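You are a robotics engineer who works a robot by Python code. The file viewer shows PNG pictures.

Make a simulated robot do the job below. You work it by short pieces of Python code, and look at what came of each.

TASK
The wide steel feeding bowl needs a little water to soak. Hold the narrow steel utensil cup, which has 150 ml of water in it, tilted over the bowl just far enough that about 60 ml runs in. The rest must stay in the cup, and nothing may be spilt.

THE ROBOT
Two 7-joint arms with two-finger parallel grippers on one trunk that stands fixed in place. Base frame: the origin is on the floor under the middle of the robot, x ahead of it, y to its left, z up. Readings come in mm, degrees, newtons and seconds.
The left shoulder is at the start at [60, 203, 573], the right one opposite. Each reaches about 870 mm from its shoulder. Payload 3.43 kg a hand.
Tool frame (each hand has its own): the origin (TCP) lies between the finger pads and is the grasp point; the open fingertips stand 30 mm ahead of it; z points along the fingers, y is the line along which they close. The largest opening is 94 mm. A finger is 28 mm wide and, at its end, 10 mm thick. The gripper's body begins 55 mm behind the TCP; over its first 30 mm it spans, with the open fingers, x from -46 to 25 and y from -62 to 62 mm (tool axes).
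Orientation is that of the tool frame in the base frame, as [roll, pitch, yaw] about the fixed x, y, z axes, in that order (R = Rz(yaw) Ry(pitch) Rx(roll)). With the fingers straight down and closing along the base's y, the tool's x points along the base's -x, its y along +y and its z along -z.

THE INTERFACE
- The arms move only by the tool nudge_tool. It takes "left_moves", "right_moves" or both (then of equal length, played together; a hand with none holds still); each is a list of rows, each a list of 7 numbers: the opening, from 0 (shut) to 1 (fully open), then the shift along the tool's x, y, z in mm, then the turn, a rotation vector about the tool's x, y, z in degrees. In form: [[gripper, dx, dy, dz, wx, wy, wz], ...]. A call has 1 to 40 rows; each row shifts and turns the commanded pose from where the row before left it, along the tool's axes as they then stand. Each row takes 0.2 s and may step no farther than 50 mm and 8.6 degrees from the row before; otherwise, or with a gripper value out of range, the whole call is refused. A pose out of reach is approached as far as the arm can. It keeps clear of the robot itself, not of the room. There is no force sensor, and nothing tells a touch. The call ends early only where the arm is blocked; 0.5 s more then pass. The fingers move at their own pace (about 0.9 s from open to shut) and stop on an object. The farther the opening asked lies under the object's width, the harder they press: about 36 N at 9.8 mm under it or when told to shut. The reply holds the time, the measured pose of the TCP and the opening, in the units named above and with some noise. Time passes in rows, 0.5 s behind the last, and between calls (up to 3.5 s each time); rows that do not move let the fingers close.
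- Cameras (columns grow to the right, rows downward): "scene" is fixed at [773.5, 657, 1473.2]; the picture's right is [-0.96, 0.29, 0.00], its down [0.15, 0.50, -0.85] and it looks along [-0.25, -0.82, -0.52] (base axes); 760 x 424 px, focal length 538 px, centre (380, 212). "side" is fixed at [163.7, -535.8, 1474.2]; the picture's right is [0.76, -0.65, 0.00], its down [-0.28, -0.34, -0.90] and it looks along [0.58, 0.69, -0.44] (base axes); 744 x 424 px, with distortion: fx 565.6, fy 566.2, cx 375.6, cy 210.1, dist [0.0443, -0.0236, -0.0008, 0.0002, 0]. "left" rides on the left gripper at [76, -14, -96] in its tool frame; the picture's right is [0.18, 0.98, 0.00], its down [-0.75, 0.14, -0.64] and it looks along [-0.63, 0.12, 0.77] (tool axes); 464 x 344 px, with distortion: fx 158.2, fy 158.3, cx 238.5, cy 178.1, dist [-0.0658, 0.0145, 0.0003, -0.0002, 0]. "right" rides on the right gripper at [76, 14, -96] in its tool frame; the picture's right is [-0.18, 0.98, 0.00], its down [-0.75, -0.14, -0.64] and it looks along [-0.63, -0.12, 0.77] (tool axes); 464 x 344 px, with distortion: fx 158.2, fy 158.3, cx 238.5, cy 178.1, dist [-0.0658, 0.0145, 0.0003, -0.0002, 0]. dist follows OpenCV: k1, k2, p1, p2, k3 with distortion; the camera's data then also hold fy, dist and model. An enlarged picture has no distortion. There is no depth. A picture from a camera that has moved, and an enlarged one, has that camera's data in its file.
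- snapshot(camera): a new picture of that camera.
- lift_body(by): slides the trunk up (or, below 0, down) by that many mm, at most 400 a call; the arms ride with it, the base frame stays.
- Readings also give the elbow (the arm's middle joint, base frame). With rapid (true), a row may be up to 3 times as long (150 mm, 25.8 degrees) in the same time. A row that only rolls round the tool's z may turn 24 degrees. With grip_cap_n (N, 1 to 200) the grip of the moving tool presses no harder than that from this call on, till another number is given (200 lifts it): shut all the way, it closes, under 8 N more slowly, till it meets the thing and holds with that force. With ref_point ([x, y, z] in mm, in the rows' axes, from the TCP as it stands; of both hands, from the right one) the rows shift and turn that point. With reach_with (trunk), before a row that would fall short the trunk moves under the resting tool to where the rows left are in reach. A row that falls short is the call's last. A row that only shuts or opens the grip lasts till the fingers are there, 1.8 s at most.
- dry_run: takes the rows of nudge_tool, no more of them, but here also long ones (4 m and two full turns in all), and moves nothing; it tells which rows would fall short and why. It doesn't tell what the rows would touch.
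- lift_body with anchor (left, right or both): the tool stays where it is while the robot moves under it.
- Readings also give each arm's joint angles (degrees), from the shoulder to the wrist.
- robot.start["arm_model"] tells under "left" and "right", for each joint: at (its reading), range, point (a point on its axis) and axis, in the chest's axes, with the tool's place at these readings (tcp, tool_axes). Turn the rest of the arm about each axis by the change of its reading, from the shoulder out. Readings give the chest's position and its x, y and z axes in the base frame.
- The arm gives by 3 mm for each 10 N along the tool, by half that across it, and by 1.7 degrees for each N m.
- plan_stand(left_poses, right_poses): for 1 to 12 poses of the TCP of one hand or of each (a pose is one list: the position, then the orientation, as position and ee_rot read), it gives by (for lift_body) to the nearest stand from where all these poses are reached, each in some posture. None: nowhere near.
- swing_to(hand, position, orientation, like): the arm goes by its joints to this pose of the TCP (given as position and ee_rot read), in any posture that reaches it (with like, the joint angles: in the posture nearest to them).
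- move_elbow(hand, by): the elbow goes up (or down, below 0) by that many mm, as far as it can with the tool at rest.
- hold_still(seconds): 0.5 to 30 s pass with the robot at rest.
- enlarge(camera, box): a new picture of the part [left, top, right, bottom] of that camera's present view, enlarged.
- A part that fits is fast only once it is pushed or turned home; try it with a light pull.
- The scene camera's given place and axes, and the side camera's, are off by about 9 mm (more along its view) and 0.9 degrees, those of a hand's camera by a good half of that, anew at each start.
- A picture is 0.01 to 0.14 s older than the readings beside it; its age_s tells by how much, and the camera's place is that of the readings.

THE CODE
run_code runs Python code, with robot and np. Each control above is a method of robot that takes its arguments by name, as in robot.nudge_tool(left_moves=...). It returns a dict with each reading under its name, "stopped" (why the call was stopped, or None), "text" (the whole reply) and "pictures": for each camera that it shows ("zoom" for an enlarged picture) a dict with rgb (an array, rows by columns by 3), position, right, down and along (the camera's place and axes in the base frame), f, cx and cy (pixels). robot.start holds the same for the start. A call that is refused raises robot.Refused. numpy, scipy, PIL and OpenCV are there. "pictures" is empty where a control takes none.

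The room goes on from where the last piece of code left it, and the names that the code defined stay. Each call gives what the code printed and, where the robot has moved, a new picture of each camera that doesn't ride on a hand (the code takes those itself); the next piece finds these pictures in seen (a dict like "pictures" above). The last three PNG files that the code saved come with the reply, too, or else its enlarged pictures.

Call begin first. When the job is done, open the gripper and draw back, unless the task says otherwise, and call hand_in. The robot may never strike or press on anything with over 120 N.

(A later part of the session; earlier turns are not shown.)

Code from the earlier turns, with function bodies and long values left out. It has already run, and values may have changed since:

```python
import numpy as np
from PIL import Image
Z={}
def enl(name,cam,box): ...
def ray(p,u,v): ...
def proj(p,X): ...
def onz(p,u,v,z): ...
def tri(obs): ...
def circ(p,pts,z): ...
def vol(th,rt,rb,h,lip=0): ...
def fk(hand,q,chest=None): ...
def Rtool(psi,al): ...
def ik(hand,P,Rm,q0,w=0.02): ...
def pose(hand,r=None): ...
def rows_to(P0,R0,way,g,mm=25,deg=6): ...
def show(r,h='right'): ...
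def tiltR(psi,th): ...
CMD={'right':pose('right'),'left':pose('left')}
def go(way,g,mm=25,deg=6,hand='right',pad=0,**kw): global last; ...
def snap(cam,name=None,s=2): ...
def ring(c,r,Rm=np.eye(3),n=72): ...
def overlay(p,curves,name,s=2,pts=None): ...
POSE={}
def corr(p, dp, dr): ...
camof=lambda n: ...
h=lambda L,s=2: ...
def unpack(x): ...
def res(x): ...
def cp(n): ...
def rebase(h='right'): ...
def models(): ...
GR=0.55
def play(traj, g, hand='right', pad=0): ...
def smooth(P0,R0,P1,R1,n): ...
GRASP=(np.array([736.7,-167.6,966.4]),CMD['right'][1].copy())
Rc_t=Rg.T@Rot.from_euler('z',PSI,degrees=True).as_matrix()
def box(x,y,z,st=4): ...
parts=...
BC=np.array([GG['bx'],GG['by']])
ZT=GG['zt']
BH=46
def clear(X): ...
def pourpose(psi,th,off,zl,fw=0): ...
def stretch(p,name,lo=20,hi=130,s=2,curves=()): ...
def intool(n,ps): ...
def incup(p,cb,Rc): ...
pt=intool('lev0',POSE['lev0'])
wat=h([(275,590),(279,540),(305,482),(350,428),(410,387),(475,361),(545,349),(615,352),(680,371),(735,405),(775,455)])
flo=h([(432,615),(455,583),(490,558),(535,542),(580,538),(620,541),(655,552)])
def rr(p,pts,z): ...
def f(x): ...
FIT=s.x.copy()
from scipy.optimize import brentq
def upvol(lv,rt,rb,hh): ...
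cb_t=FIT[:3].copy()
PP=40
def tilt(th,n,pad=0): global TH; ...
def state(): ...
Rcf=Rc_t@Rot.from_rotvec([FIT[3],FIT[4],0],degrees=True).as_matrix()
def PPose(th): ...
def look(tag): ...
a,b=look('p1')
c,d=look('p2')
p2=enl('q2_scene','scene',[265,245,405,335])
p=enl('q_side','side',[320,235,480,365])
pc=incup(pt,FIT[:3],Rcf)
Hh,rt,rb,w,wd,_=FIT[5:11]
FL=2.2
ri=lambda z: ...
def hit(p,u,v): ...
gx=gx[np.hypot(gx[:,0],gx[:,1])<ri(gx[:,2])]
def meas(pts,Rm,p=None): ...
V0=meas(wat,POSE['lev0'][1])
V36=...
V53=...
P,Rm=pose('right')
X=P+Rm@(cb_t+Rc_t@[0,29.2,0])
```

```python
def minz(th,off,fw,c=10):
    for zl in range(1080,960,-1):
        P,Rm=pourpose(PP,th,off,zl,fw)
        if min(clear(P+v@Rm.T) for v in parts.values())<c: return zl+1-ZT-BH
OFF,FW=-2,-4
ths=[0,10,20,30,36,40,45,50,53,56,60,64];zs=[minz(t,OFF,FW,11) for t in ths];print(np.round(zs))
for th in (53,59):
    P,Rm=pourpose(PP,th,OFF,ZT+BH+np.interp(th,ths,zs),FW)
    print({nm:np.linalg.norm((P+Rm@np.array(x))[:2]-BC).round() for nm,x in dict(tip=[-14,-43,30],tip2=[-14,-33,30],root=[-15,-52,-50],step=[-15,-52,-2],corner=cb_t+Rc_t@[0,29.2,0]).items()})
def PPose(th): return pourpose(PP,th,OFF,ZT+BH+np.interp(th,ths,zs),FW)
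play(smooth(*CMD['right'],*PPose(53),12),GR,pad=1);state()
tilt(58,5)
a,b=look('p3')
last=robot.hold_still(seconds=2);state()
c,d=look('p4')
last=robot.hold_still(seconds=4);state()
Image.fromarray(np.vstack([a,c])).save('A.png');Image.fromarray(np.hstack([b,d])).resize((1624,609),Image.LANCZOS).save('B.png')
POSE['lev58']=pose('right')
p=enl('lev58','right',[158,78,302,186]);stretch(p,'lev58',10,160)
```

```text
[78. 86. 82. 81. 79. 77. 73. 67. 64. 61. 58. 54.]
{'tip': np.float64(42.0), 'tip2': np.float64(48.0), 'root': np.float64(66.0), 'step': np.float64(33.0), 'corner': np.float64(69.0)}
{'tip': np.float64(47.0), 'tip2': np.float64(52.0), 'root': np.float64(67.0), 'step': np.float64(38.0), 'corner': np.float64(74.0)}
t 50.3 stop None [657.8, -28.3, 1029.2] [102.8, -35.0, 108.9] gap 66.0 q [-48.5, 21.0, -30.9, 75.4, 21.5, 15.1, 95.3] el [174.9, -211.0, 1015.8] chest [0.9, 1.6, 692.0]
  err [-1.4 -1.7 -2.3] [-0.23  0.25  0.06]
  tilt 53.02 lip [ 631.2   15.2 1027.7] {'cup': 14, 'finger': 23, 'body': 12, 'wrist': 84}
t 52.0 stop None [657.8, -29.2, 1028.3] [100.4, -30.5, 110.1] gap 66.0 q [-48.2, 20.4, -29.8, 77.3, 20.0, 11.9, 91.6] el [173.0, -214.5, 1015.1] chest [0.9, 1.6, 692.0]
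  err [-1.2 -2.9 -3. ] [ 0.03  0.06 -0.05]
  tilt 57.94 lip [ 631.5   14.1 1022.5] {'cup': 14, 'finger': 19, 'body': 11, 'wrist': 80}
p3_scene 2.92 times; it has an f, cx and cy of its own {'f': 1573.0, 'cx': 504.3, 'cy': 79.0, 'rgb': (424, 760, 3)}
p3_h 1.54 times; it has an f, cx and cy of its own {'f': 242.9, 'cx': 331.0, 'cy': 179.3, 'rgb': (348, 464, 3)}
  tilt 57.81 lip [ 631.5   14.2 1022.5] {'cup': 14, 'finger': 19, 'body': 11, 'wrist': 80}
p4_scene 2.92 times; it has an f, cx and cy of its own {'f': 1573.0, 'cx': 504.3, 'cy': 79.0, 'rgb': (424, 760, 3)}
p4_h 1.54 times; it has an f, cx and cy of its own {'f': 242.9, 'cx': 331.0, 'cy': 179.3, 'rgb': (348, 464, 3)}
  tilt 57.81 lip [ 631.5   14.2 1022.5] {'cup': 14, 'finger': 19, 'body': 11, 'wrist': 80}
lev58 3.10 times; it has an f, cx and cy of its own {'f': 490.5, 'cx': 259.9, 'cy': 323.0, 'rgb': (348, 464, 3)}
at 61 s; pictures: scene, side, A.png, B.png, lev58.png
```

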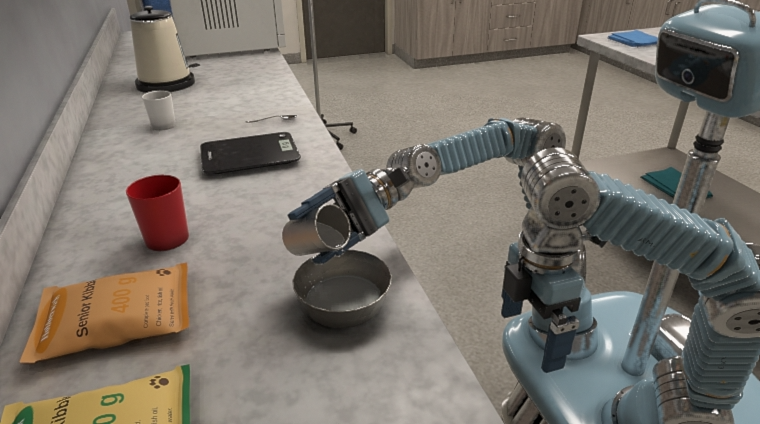

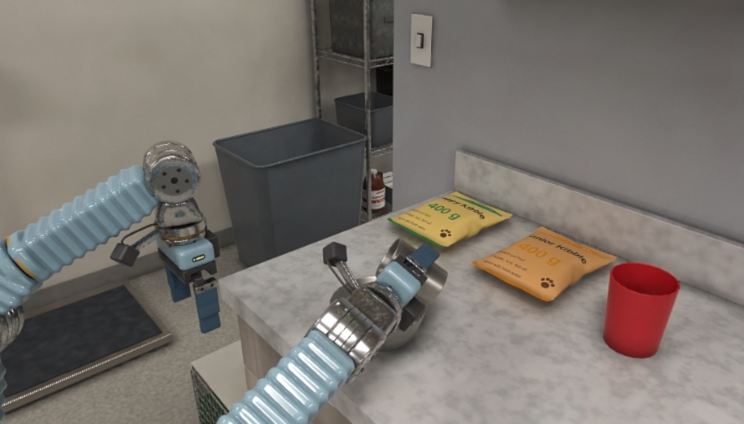

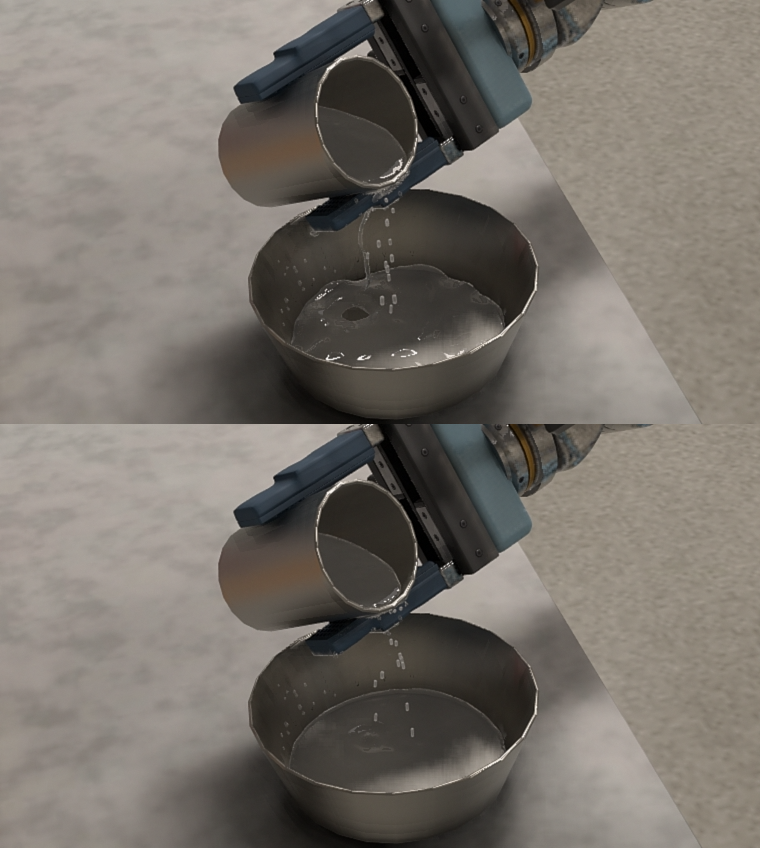

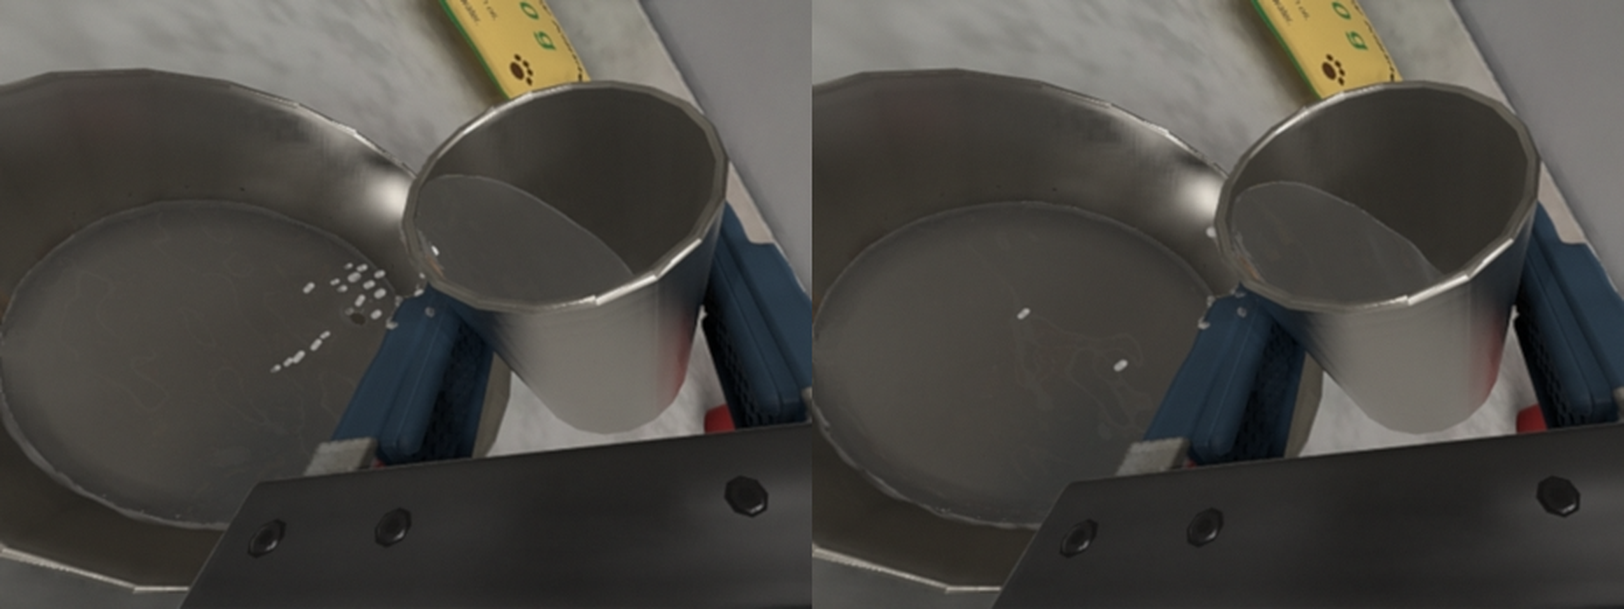

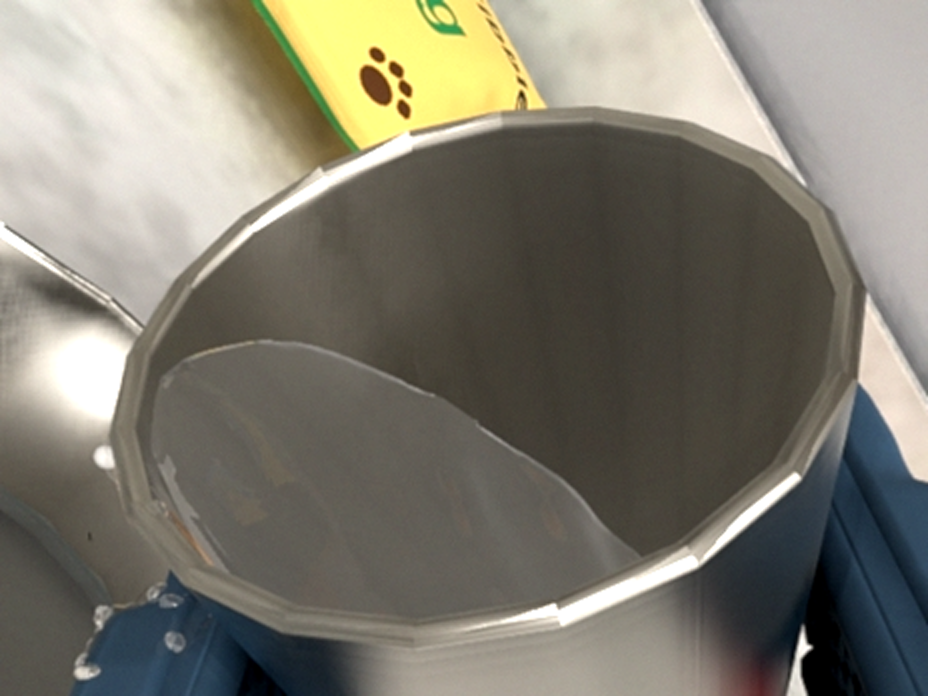

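```python
V58=meas(h([(168,378),(210,351),(260,341),(310,345),(360,362),(410,384),(460,411),(510,447),(560,480),(600,520),(635,553)]),POSE['lev58'][1])
print(V58/V0*150,V58/V36*150)
zs=np.array([100,96,90,85,81,78,74,68,65,zs[9],zs[10],zs[11]])
tilt(45,6)
tilt(0,22,pad=2)
last=robot.hold_still(seconds=3)
POSE['levA']=pose('right')
p=enl('levA','right',[158,78,302,186]);stretch(p,'levA',10,140)
p=enl('bA_scene','scene',[265,245,405,335]);overlay(p,[],'bA_scene')
```

```text
tilt 58.4 level-lip [-1.3 -0.9 -0.2  0.4  0.5  0.8  1.   0.8  1.6  1.   1.4] V 86.0
93.6986435638712 96.56954768539174
t 62.8 stop None [658.0, -26.1, 1032.7] [106.5, -42.8, 106.5] gap 66.0 q [-48.6, 21.8, -32.2, 73.0, 24.5, 19.5, 101.0] el [178.8, -209.5, 1014.8] chest [1.0, 1.6, 692.0]
  err [-1.   0.3 -1.6] [0.2  0.21 0.02]
  tilt 44.71 lip [ 631.6   17.2 1038.5] {'cup': 19, 'finger': 32, 'body': 11, 'wrist': 88}
t 67.9 stop None [644.8, -13.1, 1025.0] [179.3, -73.0, 41.0] gap 66.0 q [-47.1, 24.3, -35.9, 67.4, 42.6, 36.3, 129.1] el [190.3, -203.5, 1013.7] chest [1.0, 1.6, 692.1]
  err [-2.2 -1.  -1.5] [-0.16 -0.13  0.33]
  tilt 0.20 lip [ 630.1   16.  1064.3] {'cup': 20, 'finger': 58, 'body': 31, 'wrist': 97}
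levA 3.10 times; it has an f, cx and cy of its own {'f': 490.5, 'cx': 259.9, 'cy': 323.0, 'rgb': (348, 464, 3)}
bA_scene 4.71 times; it has an f, cx and cy of its own {'f': 2534.3, 'cx': 592.0, 'cy': -155.5, 'rgb': (424, 760, 3)}
at 71 s; pictures: scene, side, levA.png, bA_scene.png
```

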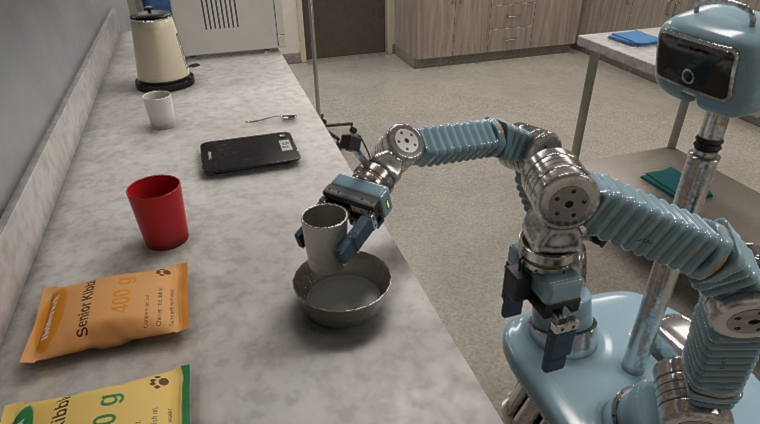

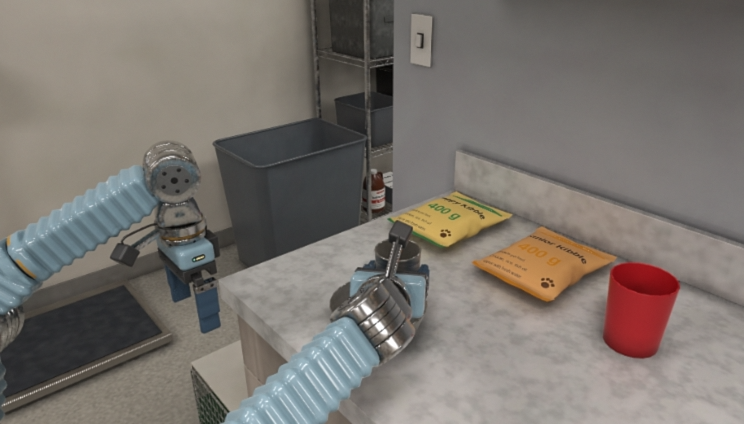

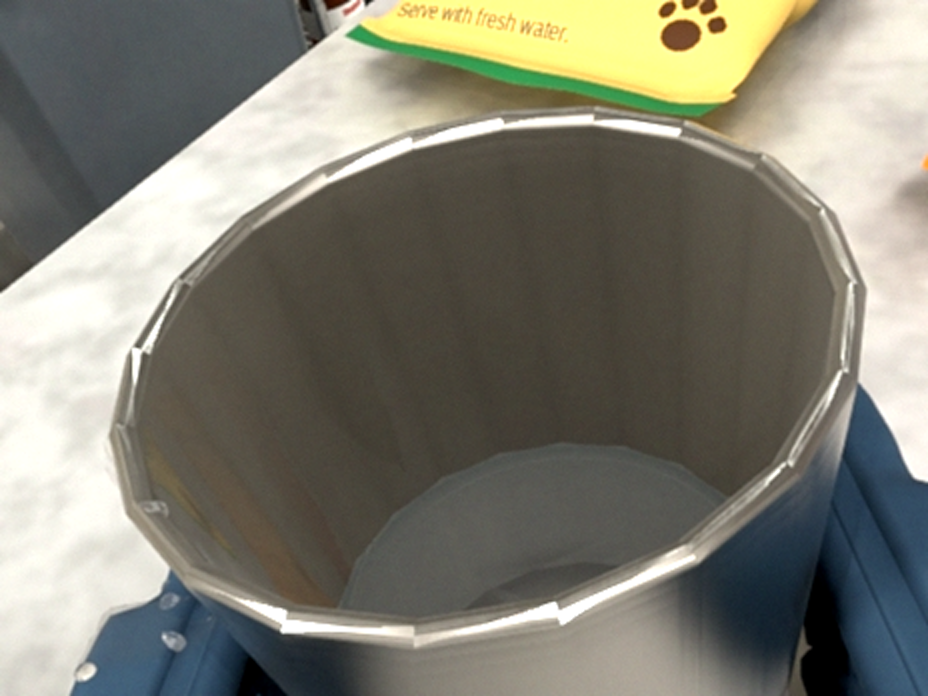

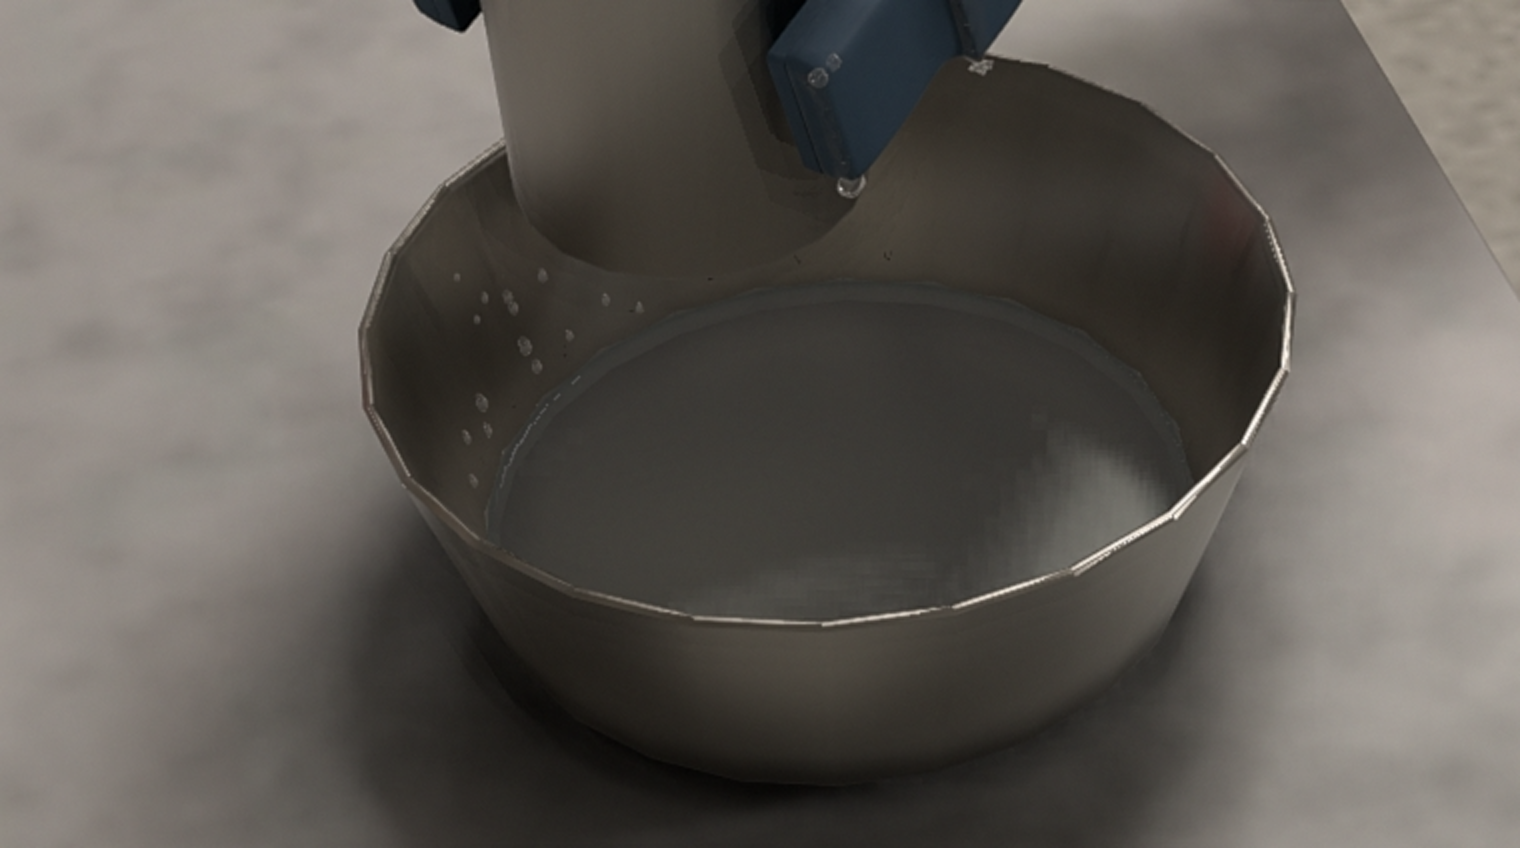

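```python
watA=h([(340,606),(358,558),(394,514),(442,479),(500,454),(562,443),(624,446),(680,464),(724,495)])
VA=meas(watA,POSE['levA'][1]);print('left',VA/V0*150,'poured (ratio)',150-VA/V0*150,'poured (abs)',V0-VA,(V0-VA)*1.02**3)
# bowl level from the scene camera
pb=cp('bA_scene')
rimb=h([(359,330),(387,253),(442,185),(1048,66),(1141,101),(1216,152),(1270,217),(1296,292),(1290,371),(1248,449),(1176,520),(1074,576),(953,611),(822,627),(692,623),(571,597),(474,547),(405,484),(364,408)])
c,e=circ(pb,rimb,ZT+45.5);print(c,e)
def bowlz(p,pts,c,wall=2.2):
    out=[]
    for u,v in pts:
        out.append(brentq(lambda z:np.linalg.norm(onz(p,u,v,ZT+z)[:2]-c[:2])-(c[2]-wall-(74.7-59.1)*(45.5-z)/45.5),-10,40))
    return np.array(out)
zw=bowlz(pb,h([(600,350),(670,314),(750,291),(840,281),(930,283),(1010,299),(1080,331),(1140,375)]),c);print(zw.round(1))
p0=cp('t36_scene');c0,_=circ(p0,h([(441,517),(458,466),(497,420),(745,327),(818,331),(886,345),(946,368),(994,401),(1028,443),(1044,492),(1039,542),(1014,592),(968,637),(901,674),(822,698),(737,707),(655,703),(581,684),(518,652),(472,612),(446,566)]),ZT+45.5)
zf=bowlz(p0,h([(575,568),(620,535),(680,512),(750,502),(820,505),(880,523),(930,552)]),c0);print(c0,zf.round(1))
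d=np.median(zw)-np.median(zf);print('depth',d,'ml',np.pi*(59.1-2.2+.343*(np.median(zf)+d/2))**2*d/1e3)
```

```text
tilt 0.8 level-lip [-46.7 -45.7 -45.6 -45.6 -45.5 -45.5 -45.3 -45.3 -45.9] V 91.2
left 99.3755547448038 poured (ratio) 50.62444525519621 poured (abs) 46.48412499999999 49.329325323
[636.8  18.   74.6] 0.72
[6.2 6.3 6.1 5.8 6.  6.1 5.6 5.4]
[636.5  17.8  74.7] [0.7 1.1 1.  0.6 0.8 0.4 0.3]
depth 5.3295735990687145 ml 56.44433250351308
at 71 s; pictures: none, as the robot has not moved
```

```python
def floorz(pts,L,n=1.33):
    out=[]
    for u,v in pts:
        d=ray(pc,u,v);X=pc['position']+d*(L-pc['position'][2])/d[2]
        t=d[:2]/n;d2=np.r_[t,-np.sqrt(1-t@t)]
        s=brentq(lambda s:np.linalg.norm((X+s*d2)[:2])-ri((X+s*d2)[2]),1,150)
        out.append((X+s*d2)[2])
    return np.round(out,1)
floA=h([(470,606),(500,582),(540,567),(575,562),(612,565)])
for n in (1.0,1.1,1.2,1.33): print(n,floorz(flo,Hh-29.2,n),floorz(floA,Hh-45.7,n))
old=Z['bowl_scene'];p=enl('bowl2_scene','scene',[280,240,405,335])
cr=lambda a:np.clip(a[130:300,200:570].astype(float)*2.0,0,255).astype(np.uint8)
Image.fromarray(np.vstack([cr(old['rgb']),cr(p['rgb'])])).resize((370*4,340*4),Image.BICUBIC).save('A.png')
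```

```text
1.0 [16.3 18.2 18.8 18.5 17.9 17.6 16.9] [11.2 12.3 12.3 12.  11.2]
1.1 [10.8 12.8 13.3 13.  12.3 12.1 11.5] [7.3 8.6 8.5 8.2 7.4]
1.2 [5.7 7.7 8.2 7.9 7.2 7.  6.5] [3.7 5.  4.9 4.6 3.7]
1.33 [-0.5  1.5  2.   1.6  0.8  0.8  0.3] [-0.8  0.6  0.5  0.2 -0.7]
bowl2_scene 4.46 times; it has an f, cx and cy of its own {'f': 2400.9, 'cx': 547.4, 'cy': -125.0, 'rgb': (424, 760, 3)}
at 71 s; pictures: bowl2_scene.png, A.png
```

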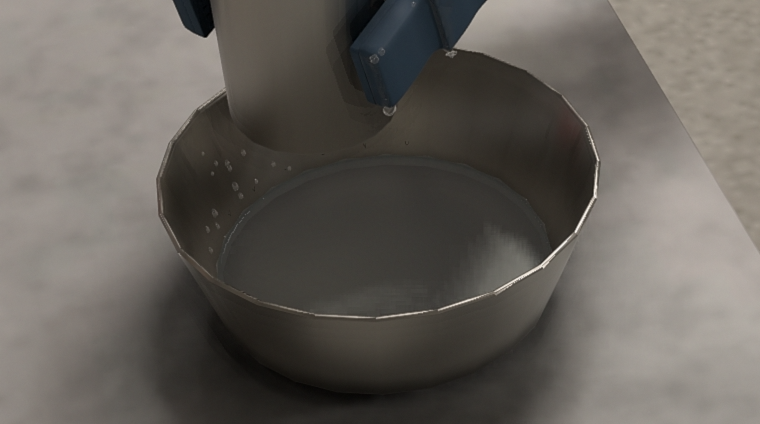

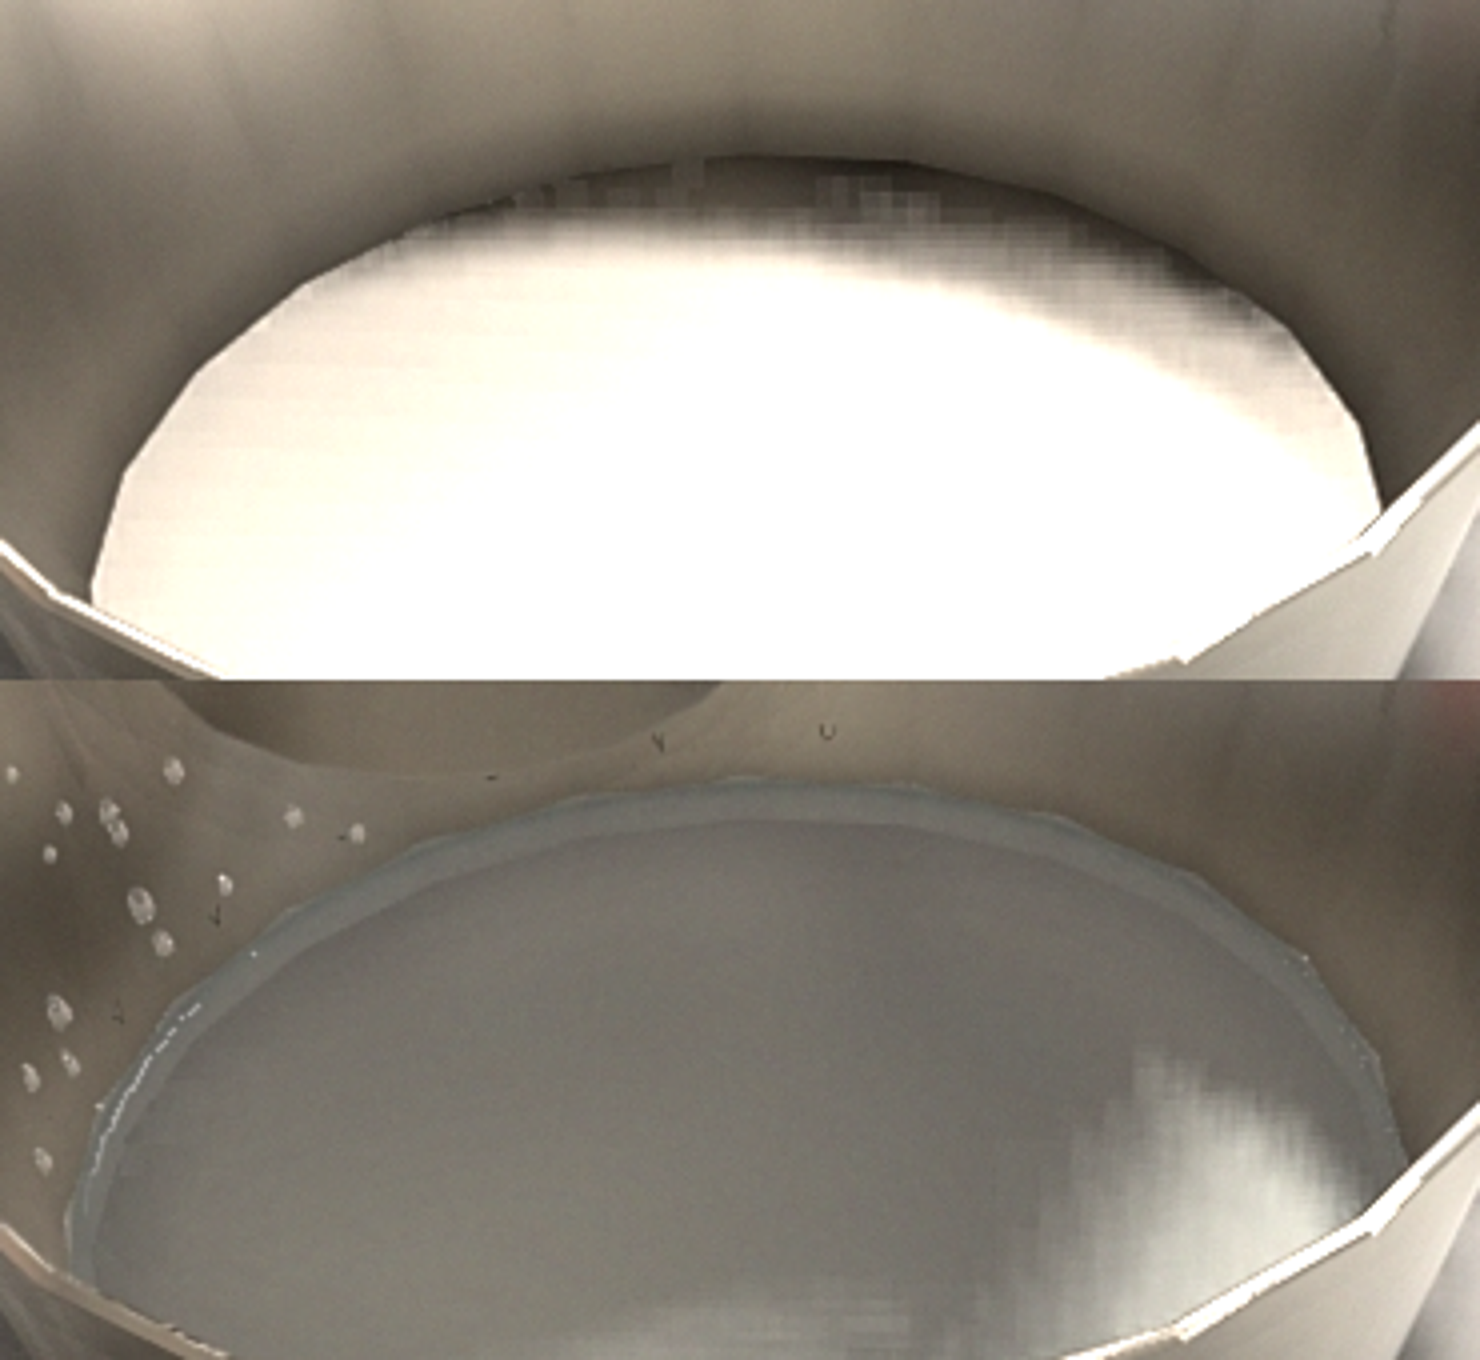

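```python
FL=1.0
gx=np.stack(np.meshgrid(np.arange(-33,33,.5)+.25,np.arange(-33,33,.5)+.25,np.arange(FL,Hh,.5)+.25),-1).reshape(-1,3)
gx=gx[np.hypot(gx[:,0],gx[:,1])<ri(gx[:,2])]
V0=meas(wat,POSE['lev0'][1]);VA=meas(watA,POSE['levA'][1]);print(150-VA/V0*150)
tilt(50,26,pad=3)
tilt(60,10)
a,b=look('p5')
last=robot.hold_still(seconds=2);state()
c,d=look('p6')
last=robot.hold_still(seconds=4);state()
Image.fromarray(np.vstack([a,c])).save('A.png')
POSE['lev60']=pose('right')
p=enl('lev60','right',[158,78,302,186]);stretch(p,'lev60',10,160)
tilt(45,6)
tilt(0,22,pad=2)
last=robot.hold_still(seconds=3)
POSE['levB']=pose('right')
p=enl('levB','right',[158,78,302,186]);stretch(p,'levB',10,140)
Image.open('A.png').save('A2.png');Image.open('lev60.png').save('lev60b.png');Image.open('levB.png').save('levB2.png')
```

```text
tilt 0.7 level-lip [-30.  -29.2 -29.  -28.8 -28.8 -28.9 -28.9 -29.  -29.1 -29.2 -29.7] V 140.5
tilt 0.8 level-lip [-46.7 -45.7 -45.6 -45.6 -45.5 -45.5 -45.3 -45.3 -45.9] V 94.1
49.49534503519368
t 76.8 stop None [659.1, -28.3, 1031.9] [104.0, -38.3, 108.5] gap 66.0 q [-49.1, 21.5, -32.7, 74.5, 26.2, 17.1, 94.5] el [176.1, -211.9, 1017.1] chest [0.9, 1.6, 692.1]
  err [-0.1 -1.7 -0.8] [0.3  0.28 0.39]
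  tilt 49.59 lip [ 632.2   15.1 1033.4] {'cup': 17, 'finger': 28, 'body': 12, 'wrist': 86}
t 79.1 stop None [657.3, -28.6, 1028.7] [99.6, -28.9, 110.8] gap 66.0 q [-49.0, 20.3, -30.6, 77.9, 22.8, 11.2, 87.3] el [172.5, -216.3, 1019.4] chest [0.9, 1.6, 692.1]
  err [-1.5 -2.5 -2.9] [0.31 0.13 0.25]
  tilt 59.68 lip [ 630.9   14.4 1021.4] {'cup': 15, 'finger': 19, 'body': 11, 'wrist': 79}
p5_scene 2.92 times; it has an f, cx and cy of its own {'f': 1573.0, 'cx': 504.3, 'cy': 79.0, 'rgb': (424, 760, 3)}
p5_h 1.54 times; it has an f, cx and cy of its own {'f': 242.9, 'cx': 331.0, 'cy': 179.3, 'rgb': (348, 464, 3)}
  tilt 59.71 lip [ 630.8   14.4 1021.4] {'cup': 15, 'finger': 19, 'body': 12, 'wrist': 80}
p6_scene 2.92 times; it has an f, cx and cy of its own {'f': 1573.0, 'cx': 504.3, 'cy': 79.0, 'rgb': (424, 760, 3)}
p6_h 1.54 times; it has an f, cx and cy of its own {'f': 242.9, 'cx': 331.0, 'cy': 179.3, 'rgb': (348, 464, 3)}
  tilt 59.71 lip [ 630.8   14.4 1021.4] {'cup': 15, 'finger': 19, 'body': 12, 'wrist': 80}
lev60 3.10 times; it has an f, cx and cy of its own {'f': 490.5, 'cx': 259.9, 'cy': 323.0, 'rgb': (348, 464, 3)}
t 90.3 stop None [657.6, -26.9, 1032.8] [106.6, -42.9, 106.7] gap 66.0 q [-49.7, 22.1, -34.1, 72.8, 27.6, 20.1, 98.7] el [177.0, -207.2, 1016.6] chest [0.9, 1.6, 692.1]
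  err [-1.4 -0.5 -1.5] [0.27 0.31 0.29]
  tilt 44.59 lip [ 631.    16.3 1038.7] {'cup': 19, 'finger': 32, 'body': 12, 'wrist': 89}
t 95.5 stop None [644.5, -12.7, 1023.9] [179.8, -73.0, 40.4] gap 66.0 q [-46.7, 24.1, -35.1, 67.8, 42.4, 35.9, 129.1] el [188.4, -207.0, 1011.8] chest [1.0, 1.6, 692.1]
  err [-2.5 -0.6 -2.6] [-0.04 -0.04  0.21]
  tilt 0.06 lip [ 630.    16.3 1063.3] {'cup': 20, 'finger': 57, 'body': 30, 'wrist': 96}
levB 3.10 times; it has an f, cx and cy of its own {'f': 490.5, 'cx': 259.9, 'cy': 323.0, 'rgb': (348, 464, 3)}
at 99 s; pictures: scene, side, A2.png, lev60b.png, levB2.png
```

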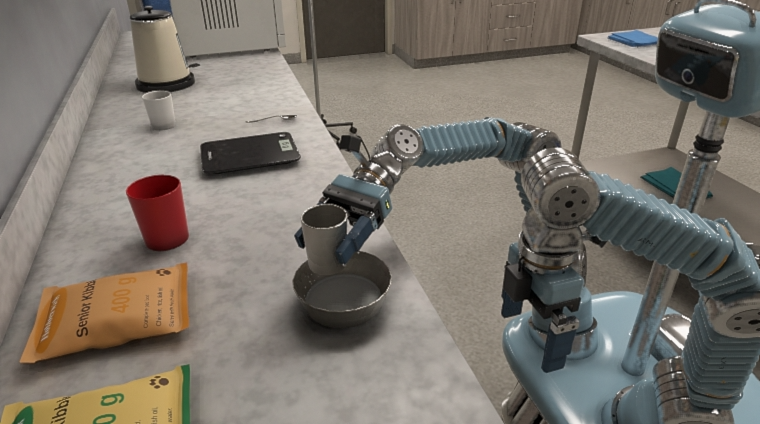

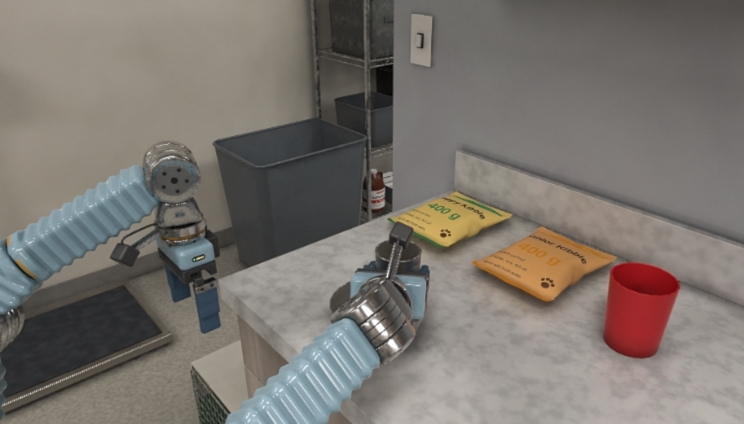

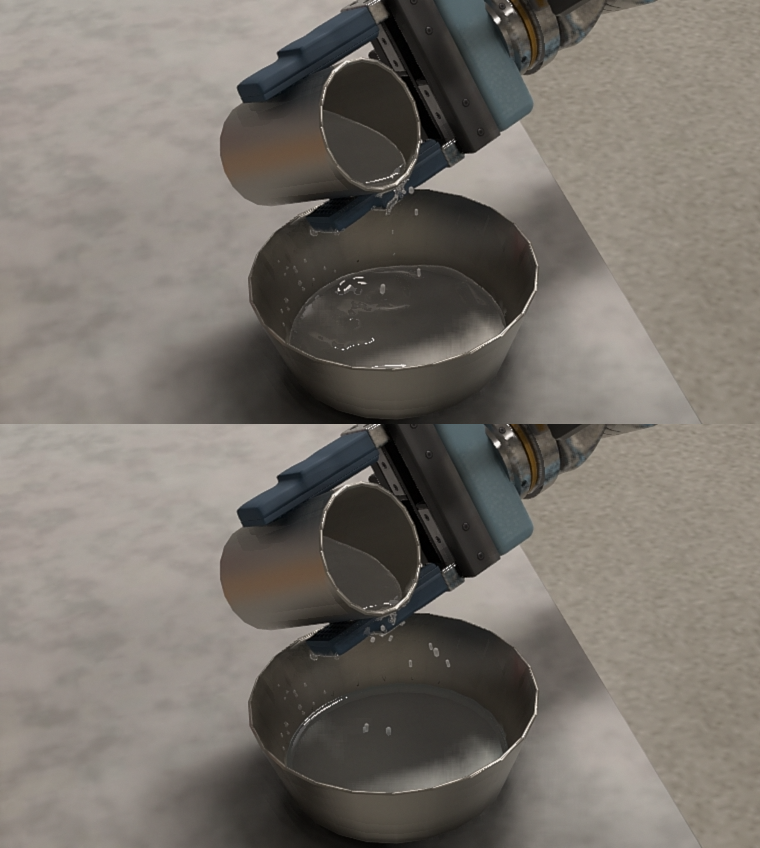

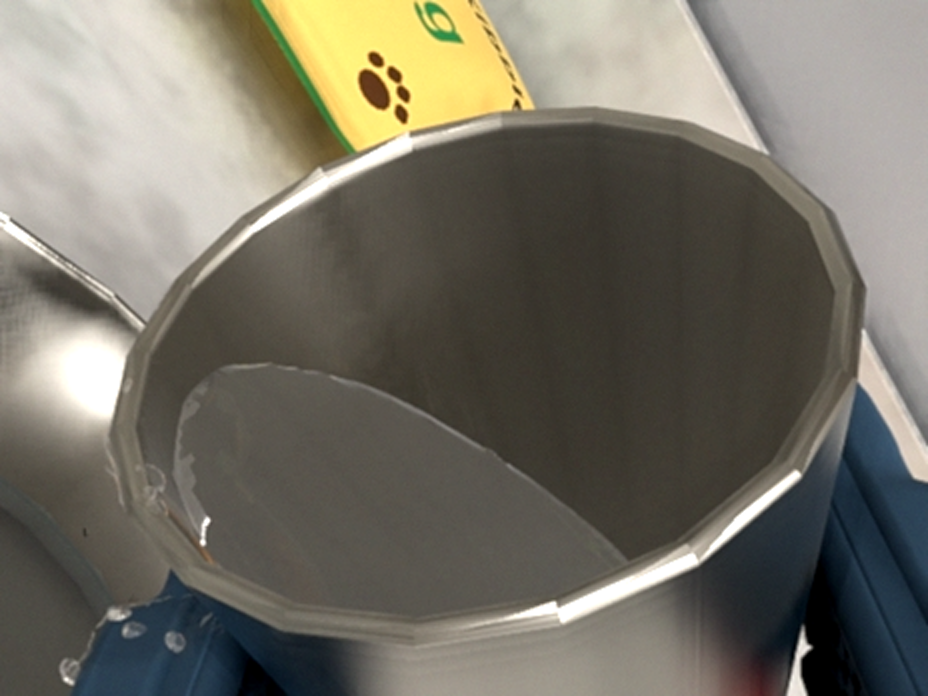

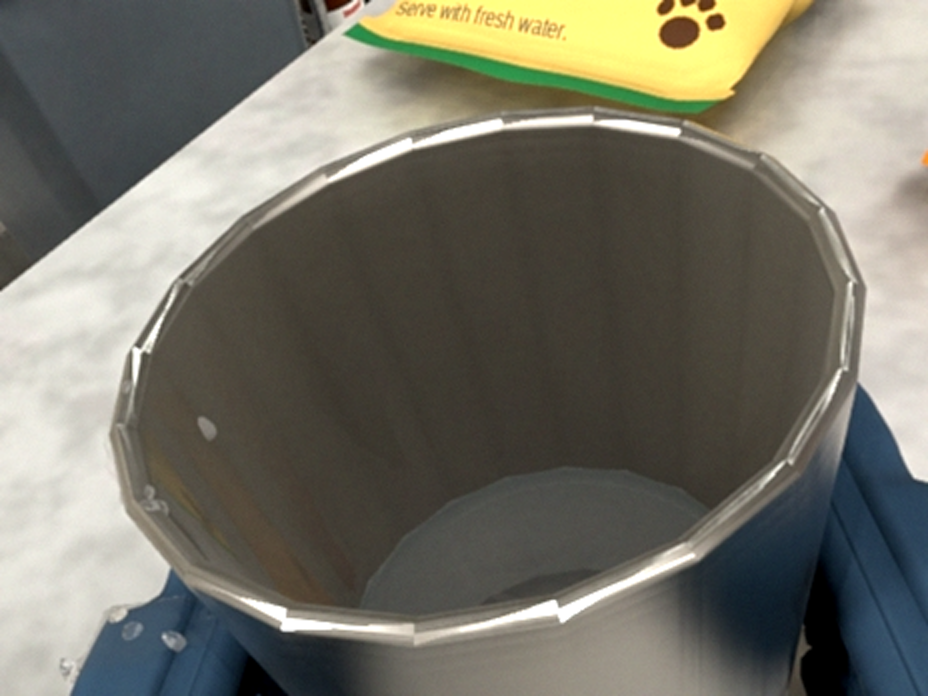

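```python
watB=h([(361,606),(376,574),(408,535),(453,501),(507,477),(566,467),(625,470),(679,487),(708,508)])
VB=meas(watB,POSE['levB'][1]);print('left',VB/V0*150,'poured',150-VB/V0*150)
p=enl('bowl3_scene','scene',[280,240,405,335])
Image.fromarray(np.vstack([cr(Z['bowl2_scene']['rgb']),cr(p['rgb'])])).resize((370*4,340*4),Image.BICUBIC).save('A.png')
```

```text
tilt 0.7 level-lip [-51.6 -51.  -50.8 -50.5 -50.3 -50.3 -50.2 -50.1 -51. ] V 81.0
left 86.48088932477424 poured 63.51911067522576
bowl3_scene 4.46 times; it has an f, cx and cy of its own {'f': 2400.9, 'cx': 547.4, 'cy': -125.0, 'rgb': (424, 760, 3)}
at 99 s; pictures: bowl3_scene.png, A.png
```

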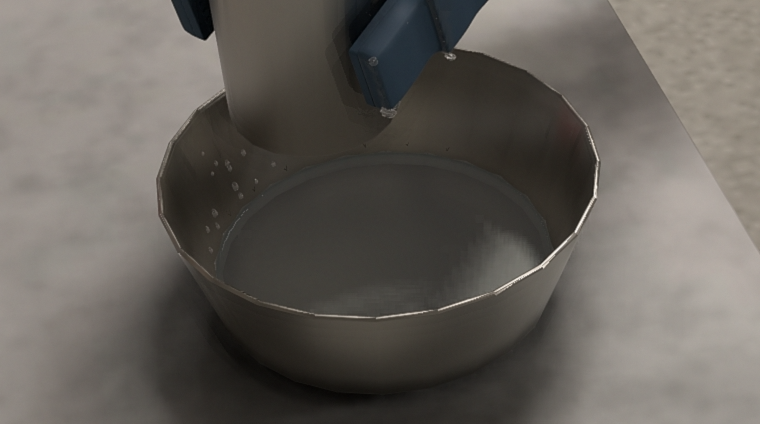

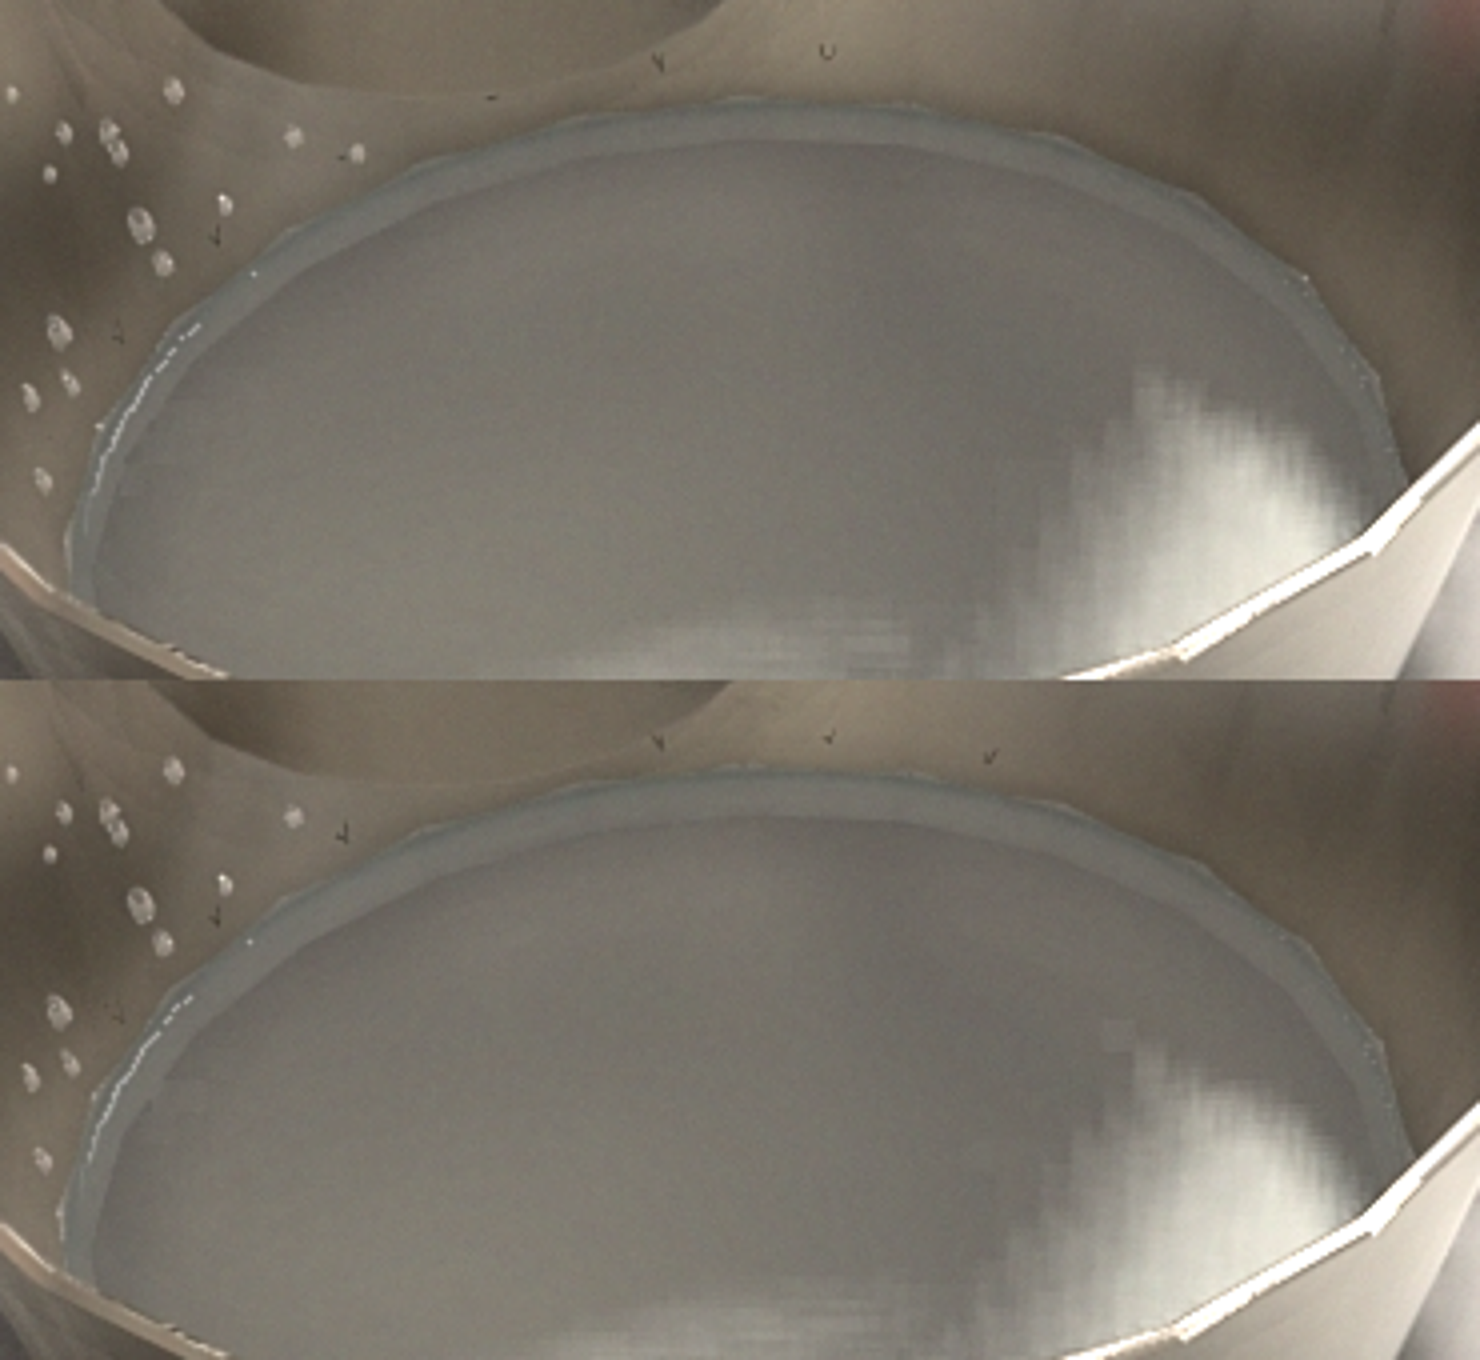

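```python
P1=CMD['right'][0]+[0,0,12];R1=CMD['right'][1]
play(smooth(*CMD['right'],P1,R1,5),GR)
play(smooth(P1,R1,GRASP[0]+[0,0,70],GRASP[1],20),GR,pad=1)
play(smooth(*CMD['right'],GRASP[0]+[0,0,8],GRASP[1],12),GR,pad=2)
enl('put_scene','scene',[215,165,360,270]);overlay(cp('put_scene'),models(),'put_scene',s=1)
```

```text
t 99.8 stop None [645.6, -14.5, 1036.1] [179.7, -73.0, 40.4] gap 66.0 q [-46.8, 24.8, -36.0, 64.6, 41.3, 38.2, 131.3] el [190.2, -201.6, 1010.2] chest [1.0, 1.6, 692.1]
  err [-1.4 -2.4 -2.4] [-0.07 -0.06  0.11]
t 104.1 stop None [734.5, -168.0, 1033.3] [-179.8, -72.6, 22.3] gap 66.0 q [-29.4, 34.1, -41.2, 44.4, 42.4, 43.5, 139.1] el [260.8, -213.5, 973.3] chest [1.2, 1.4, 692.0]
  err [-2.2 -0.4 -3.1] [-0.1   0.39  0.49]
t 107.0 stop None [734.9, -170.0, 973.7] [-179.8, -72.7, 22.3] gap 66.0 q [-29.7, 28.8, -35.4, 62.7, 46.5, 31.3, 126.4] el [235.0, -229.1, 989.3] chest [1.1, 1.4, 692.1]
  err [-1.8 -2.4 -0.7] [-0.06  0.3   0.49]
put_scene 4.04 times; it has an f, cx and cy of its own {'f': 2172.3, 'cx': 753.5, 'cy': 189.8, 'rgb': (424, 760, 3)}
at 107 s; pictures: scene, side, put_scene.png
```

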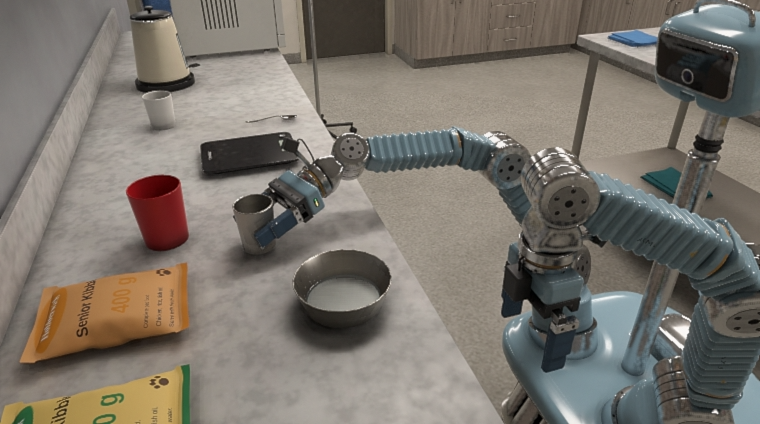

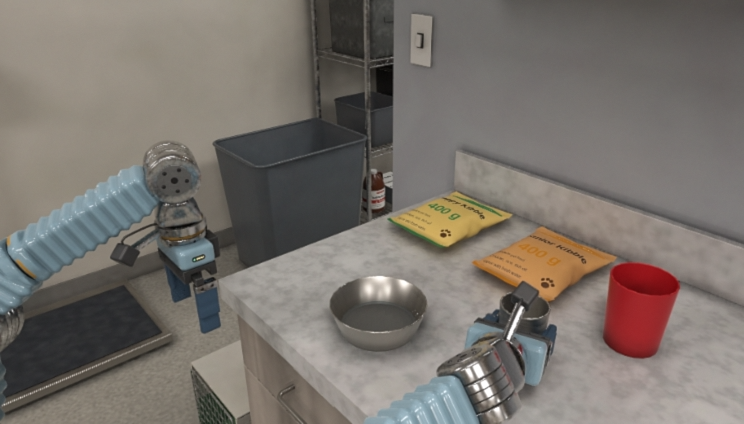

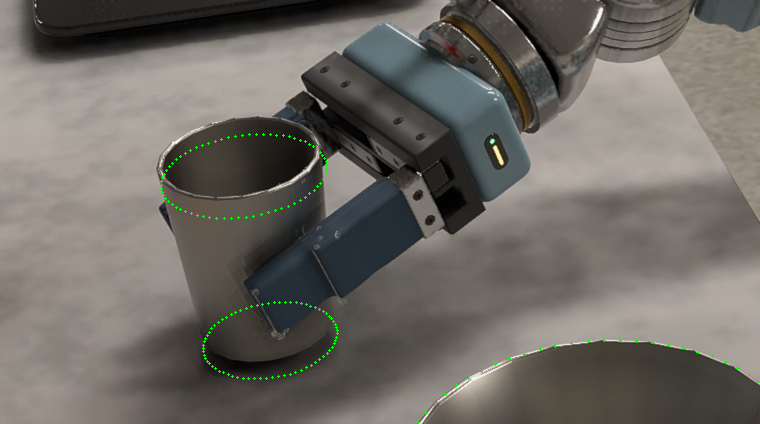

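```python
play(smooth(*CMD['right'],CMD['right'][0]+[1.0,1.5,-8.3],GRASP[1],8),GR,pad=2)
for g in (0.66,0.72,0.80,1.0):
    last=robot.nudge_tool(right_moves=[[g,0,0,0,0,0,0]]*2);show(last)
enl('rel_scene','scene',[215,165,360,270]);overlay(cp('rel_scene'),models(),'rel_scene',s=1)
enl('relz','right',[110,50,350,260]);overlay(cp('relz'),[],'relz')
```

```text
t 109.3 stop None [736.1, -167.9, 964.8] [-179.7, -72.8, 21.7] gap 66.0 q [-29.7, 28.5, -34.5, 64.8, 47.3, 29.0, 125.0] el [236.6, -229.4, 990.4] chest [0.9, 1.4, 692.1]
  err [-1.6 -1.8 -1.3] [ 0.01  0.22 -0.01]
t 109.8 stop None [736.1, -167.8, 964.7] [-179.7, -72.9, 21.5] gap 65.9 q [-29.7, 28.5, -34.6, 64.9, 47.3, 28.9, 125.0] el [236.6, -229.4, 990.4] chest [0.9, 1.4, 692.1]
t 110.7 stop None [736.6, -166.8, 963.3] [-179.5, -72.7, 21.8] gap 67.0 q [-29.2, 28.5, -34.2, 64.7, 47.6, 29.6, 124.5] el [235.6, -231.3, 988.9] chest [1.0, 1.5, 692.1]
t 111.5 stop None [736.8, -166.4, 963.6] [-179.3, -72.7, 21.7] gap 75.0 q [-29.3, 28.6, -34.3, 64.5, 47.4, 29.7, 124.8] el [232.9, -230.3, 986.5] chest [1.0, 1.4, 692.1]
t 112.3 stop None [736.6, -168.8, 963.3] [-179.3, -72.6, 21.7] gap 93.7 q [-29.3, 28.6, -34.4, 64.4, 47.4, 29.8, 124.9] el [236.9, -230.8, 984.7] chest [1.0, 1.4, 692.1]
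rel_scene 4.04 times; it has an f, cx and cy of its own {'f': 2172.3, 'cx': 753.5, 'cy': 189.8, 'rgb': (424, 760, 3)}
relz 1.56 times; it has an f, cx and cy of its own {'f': 246.3, 'cx': 246.5, 'cy': 213.5, 'rgb': (348, 464, 3)}
at 112 s; pictures: scene, side, rel_scene.png, relz.png
```

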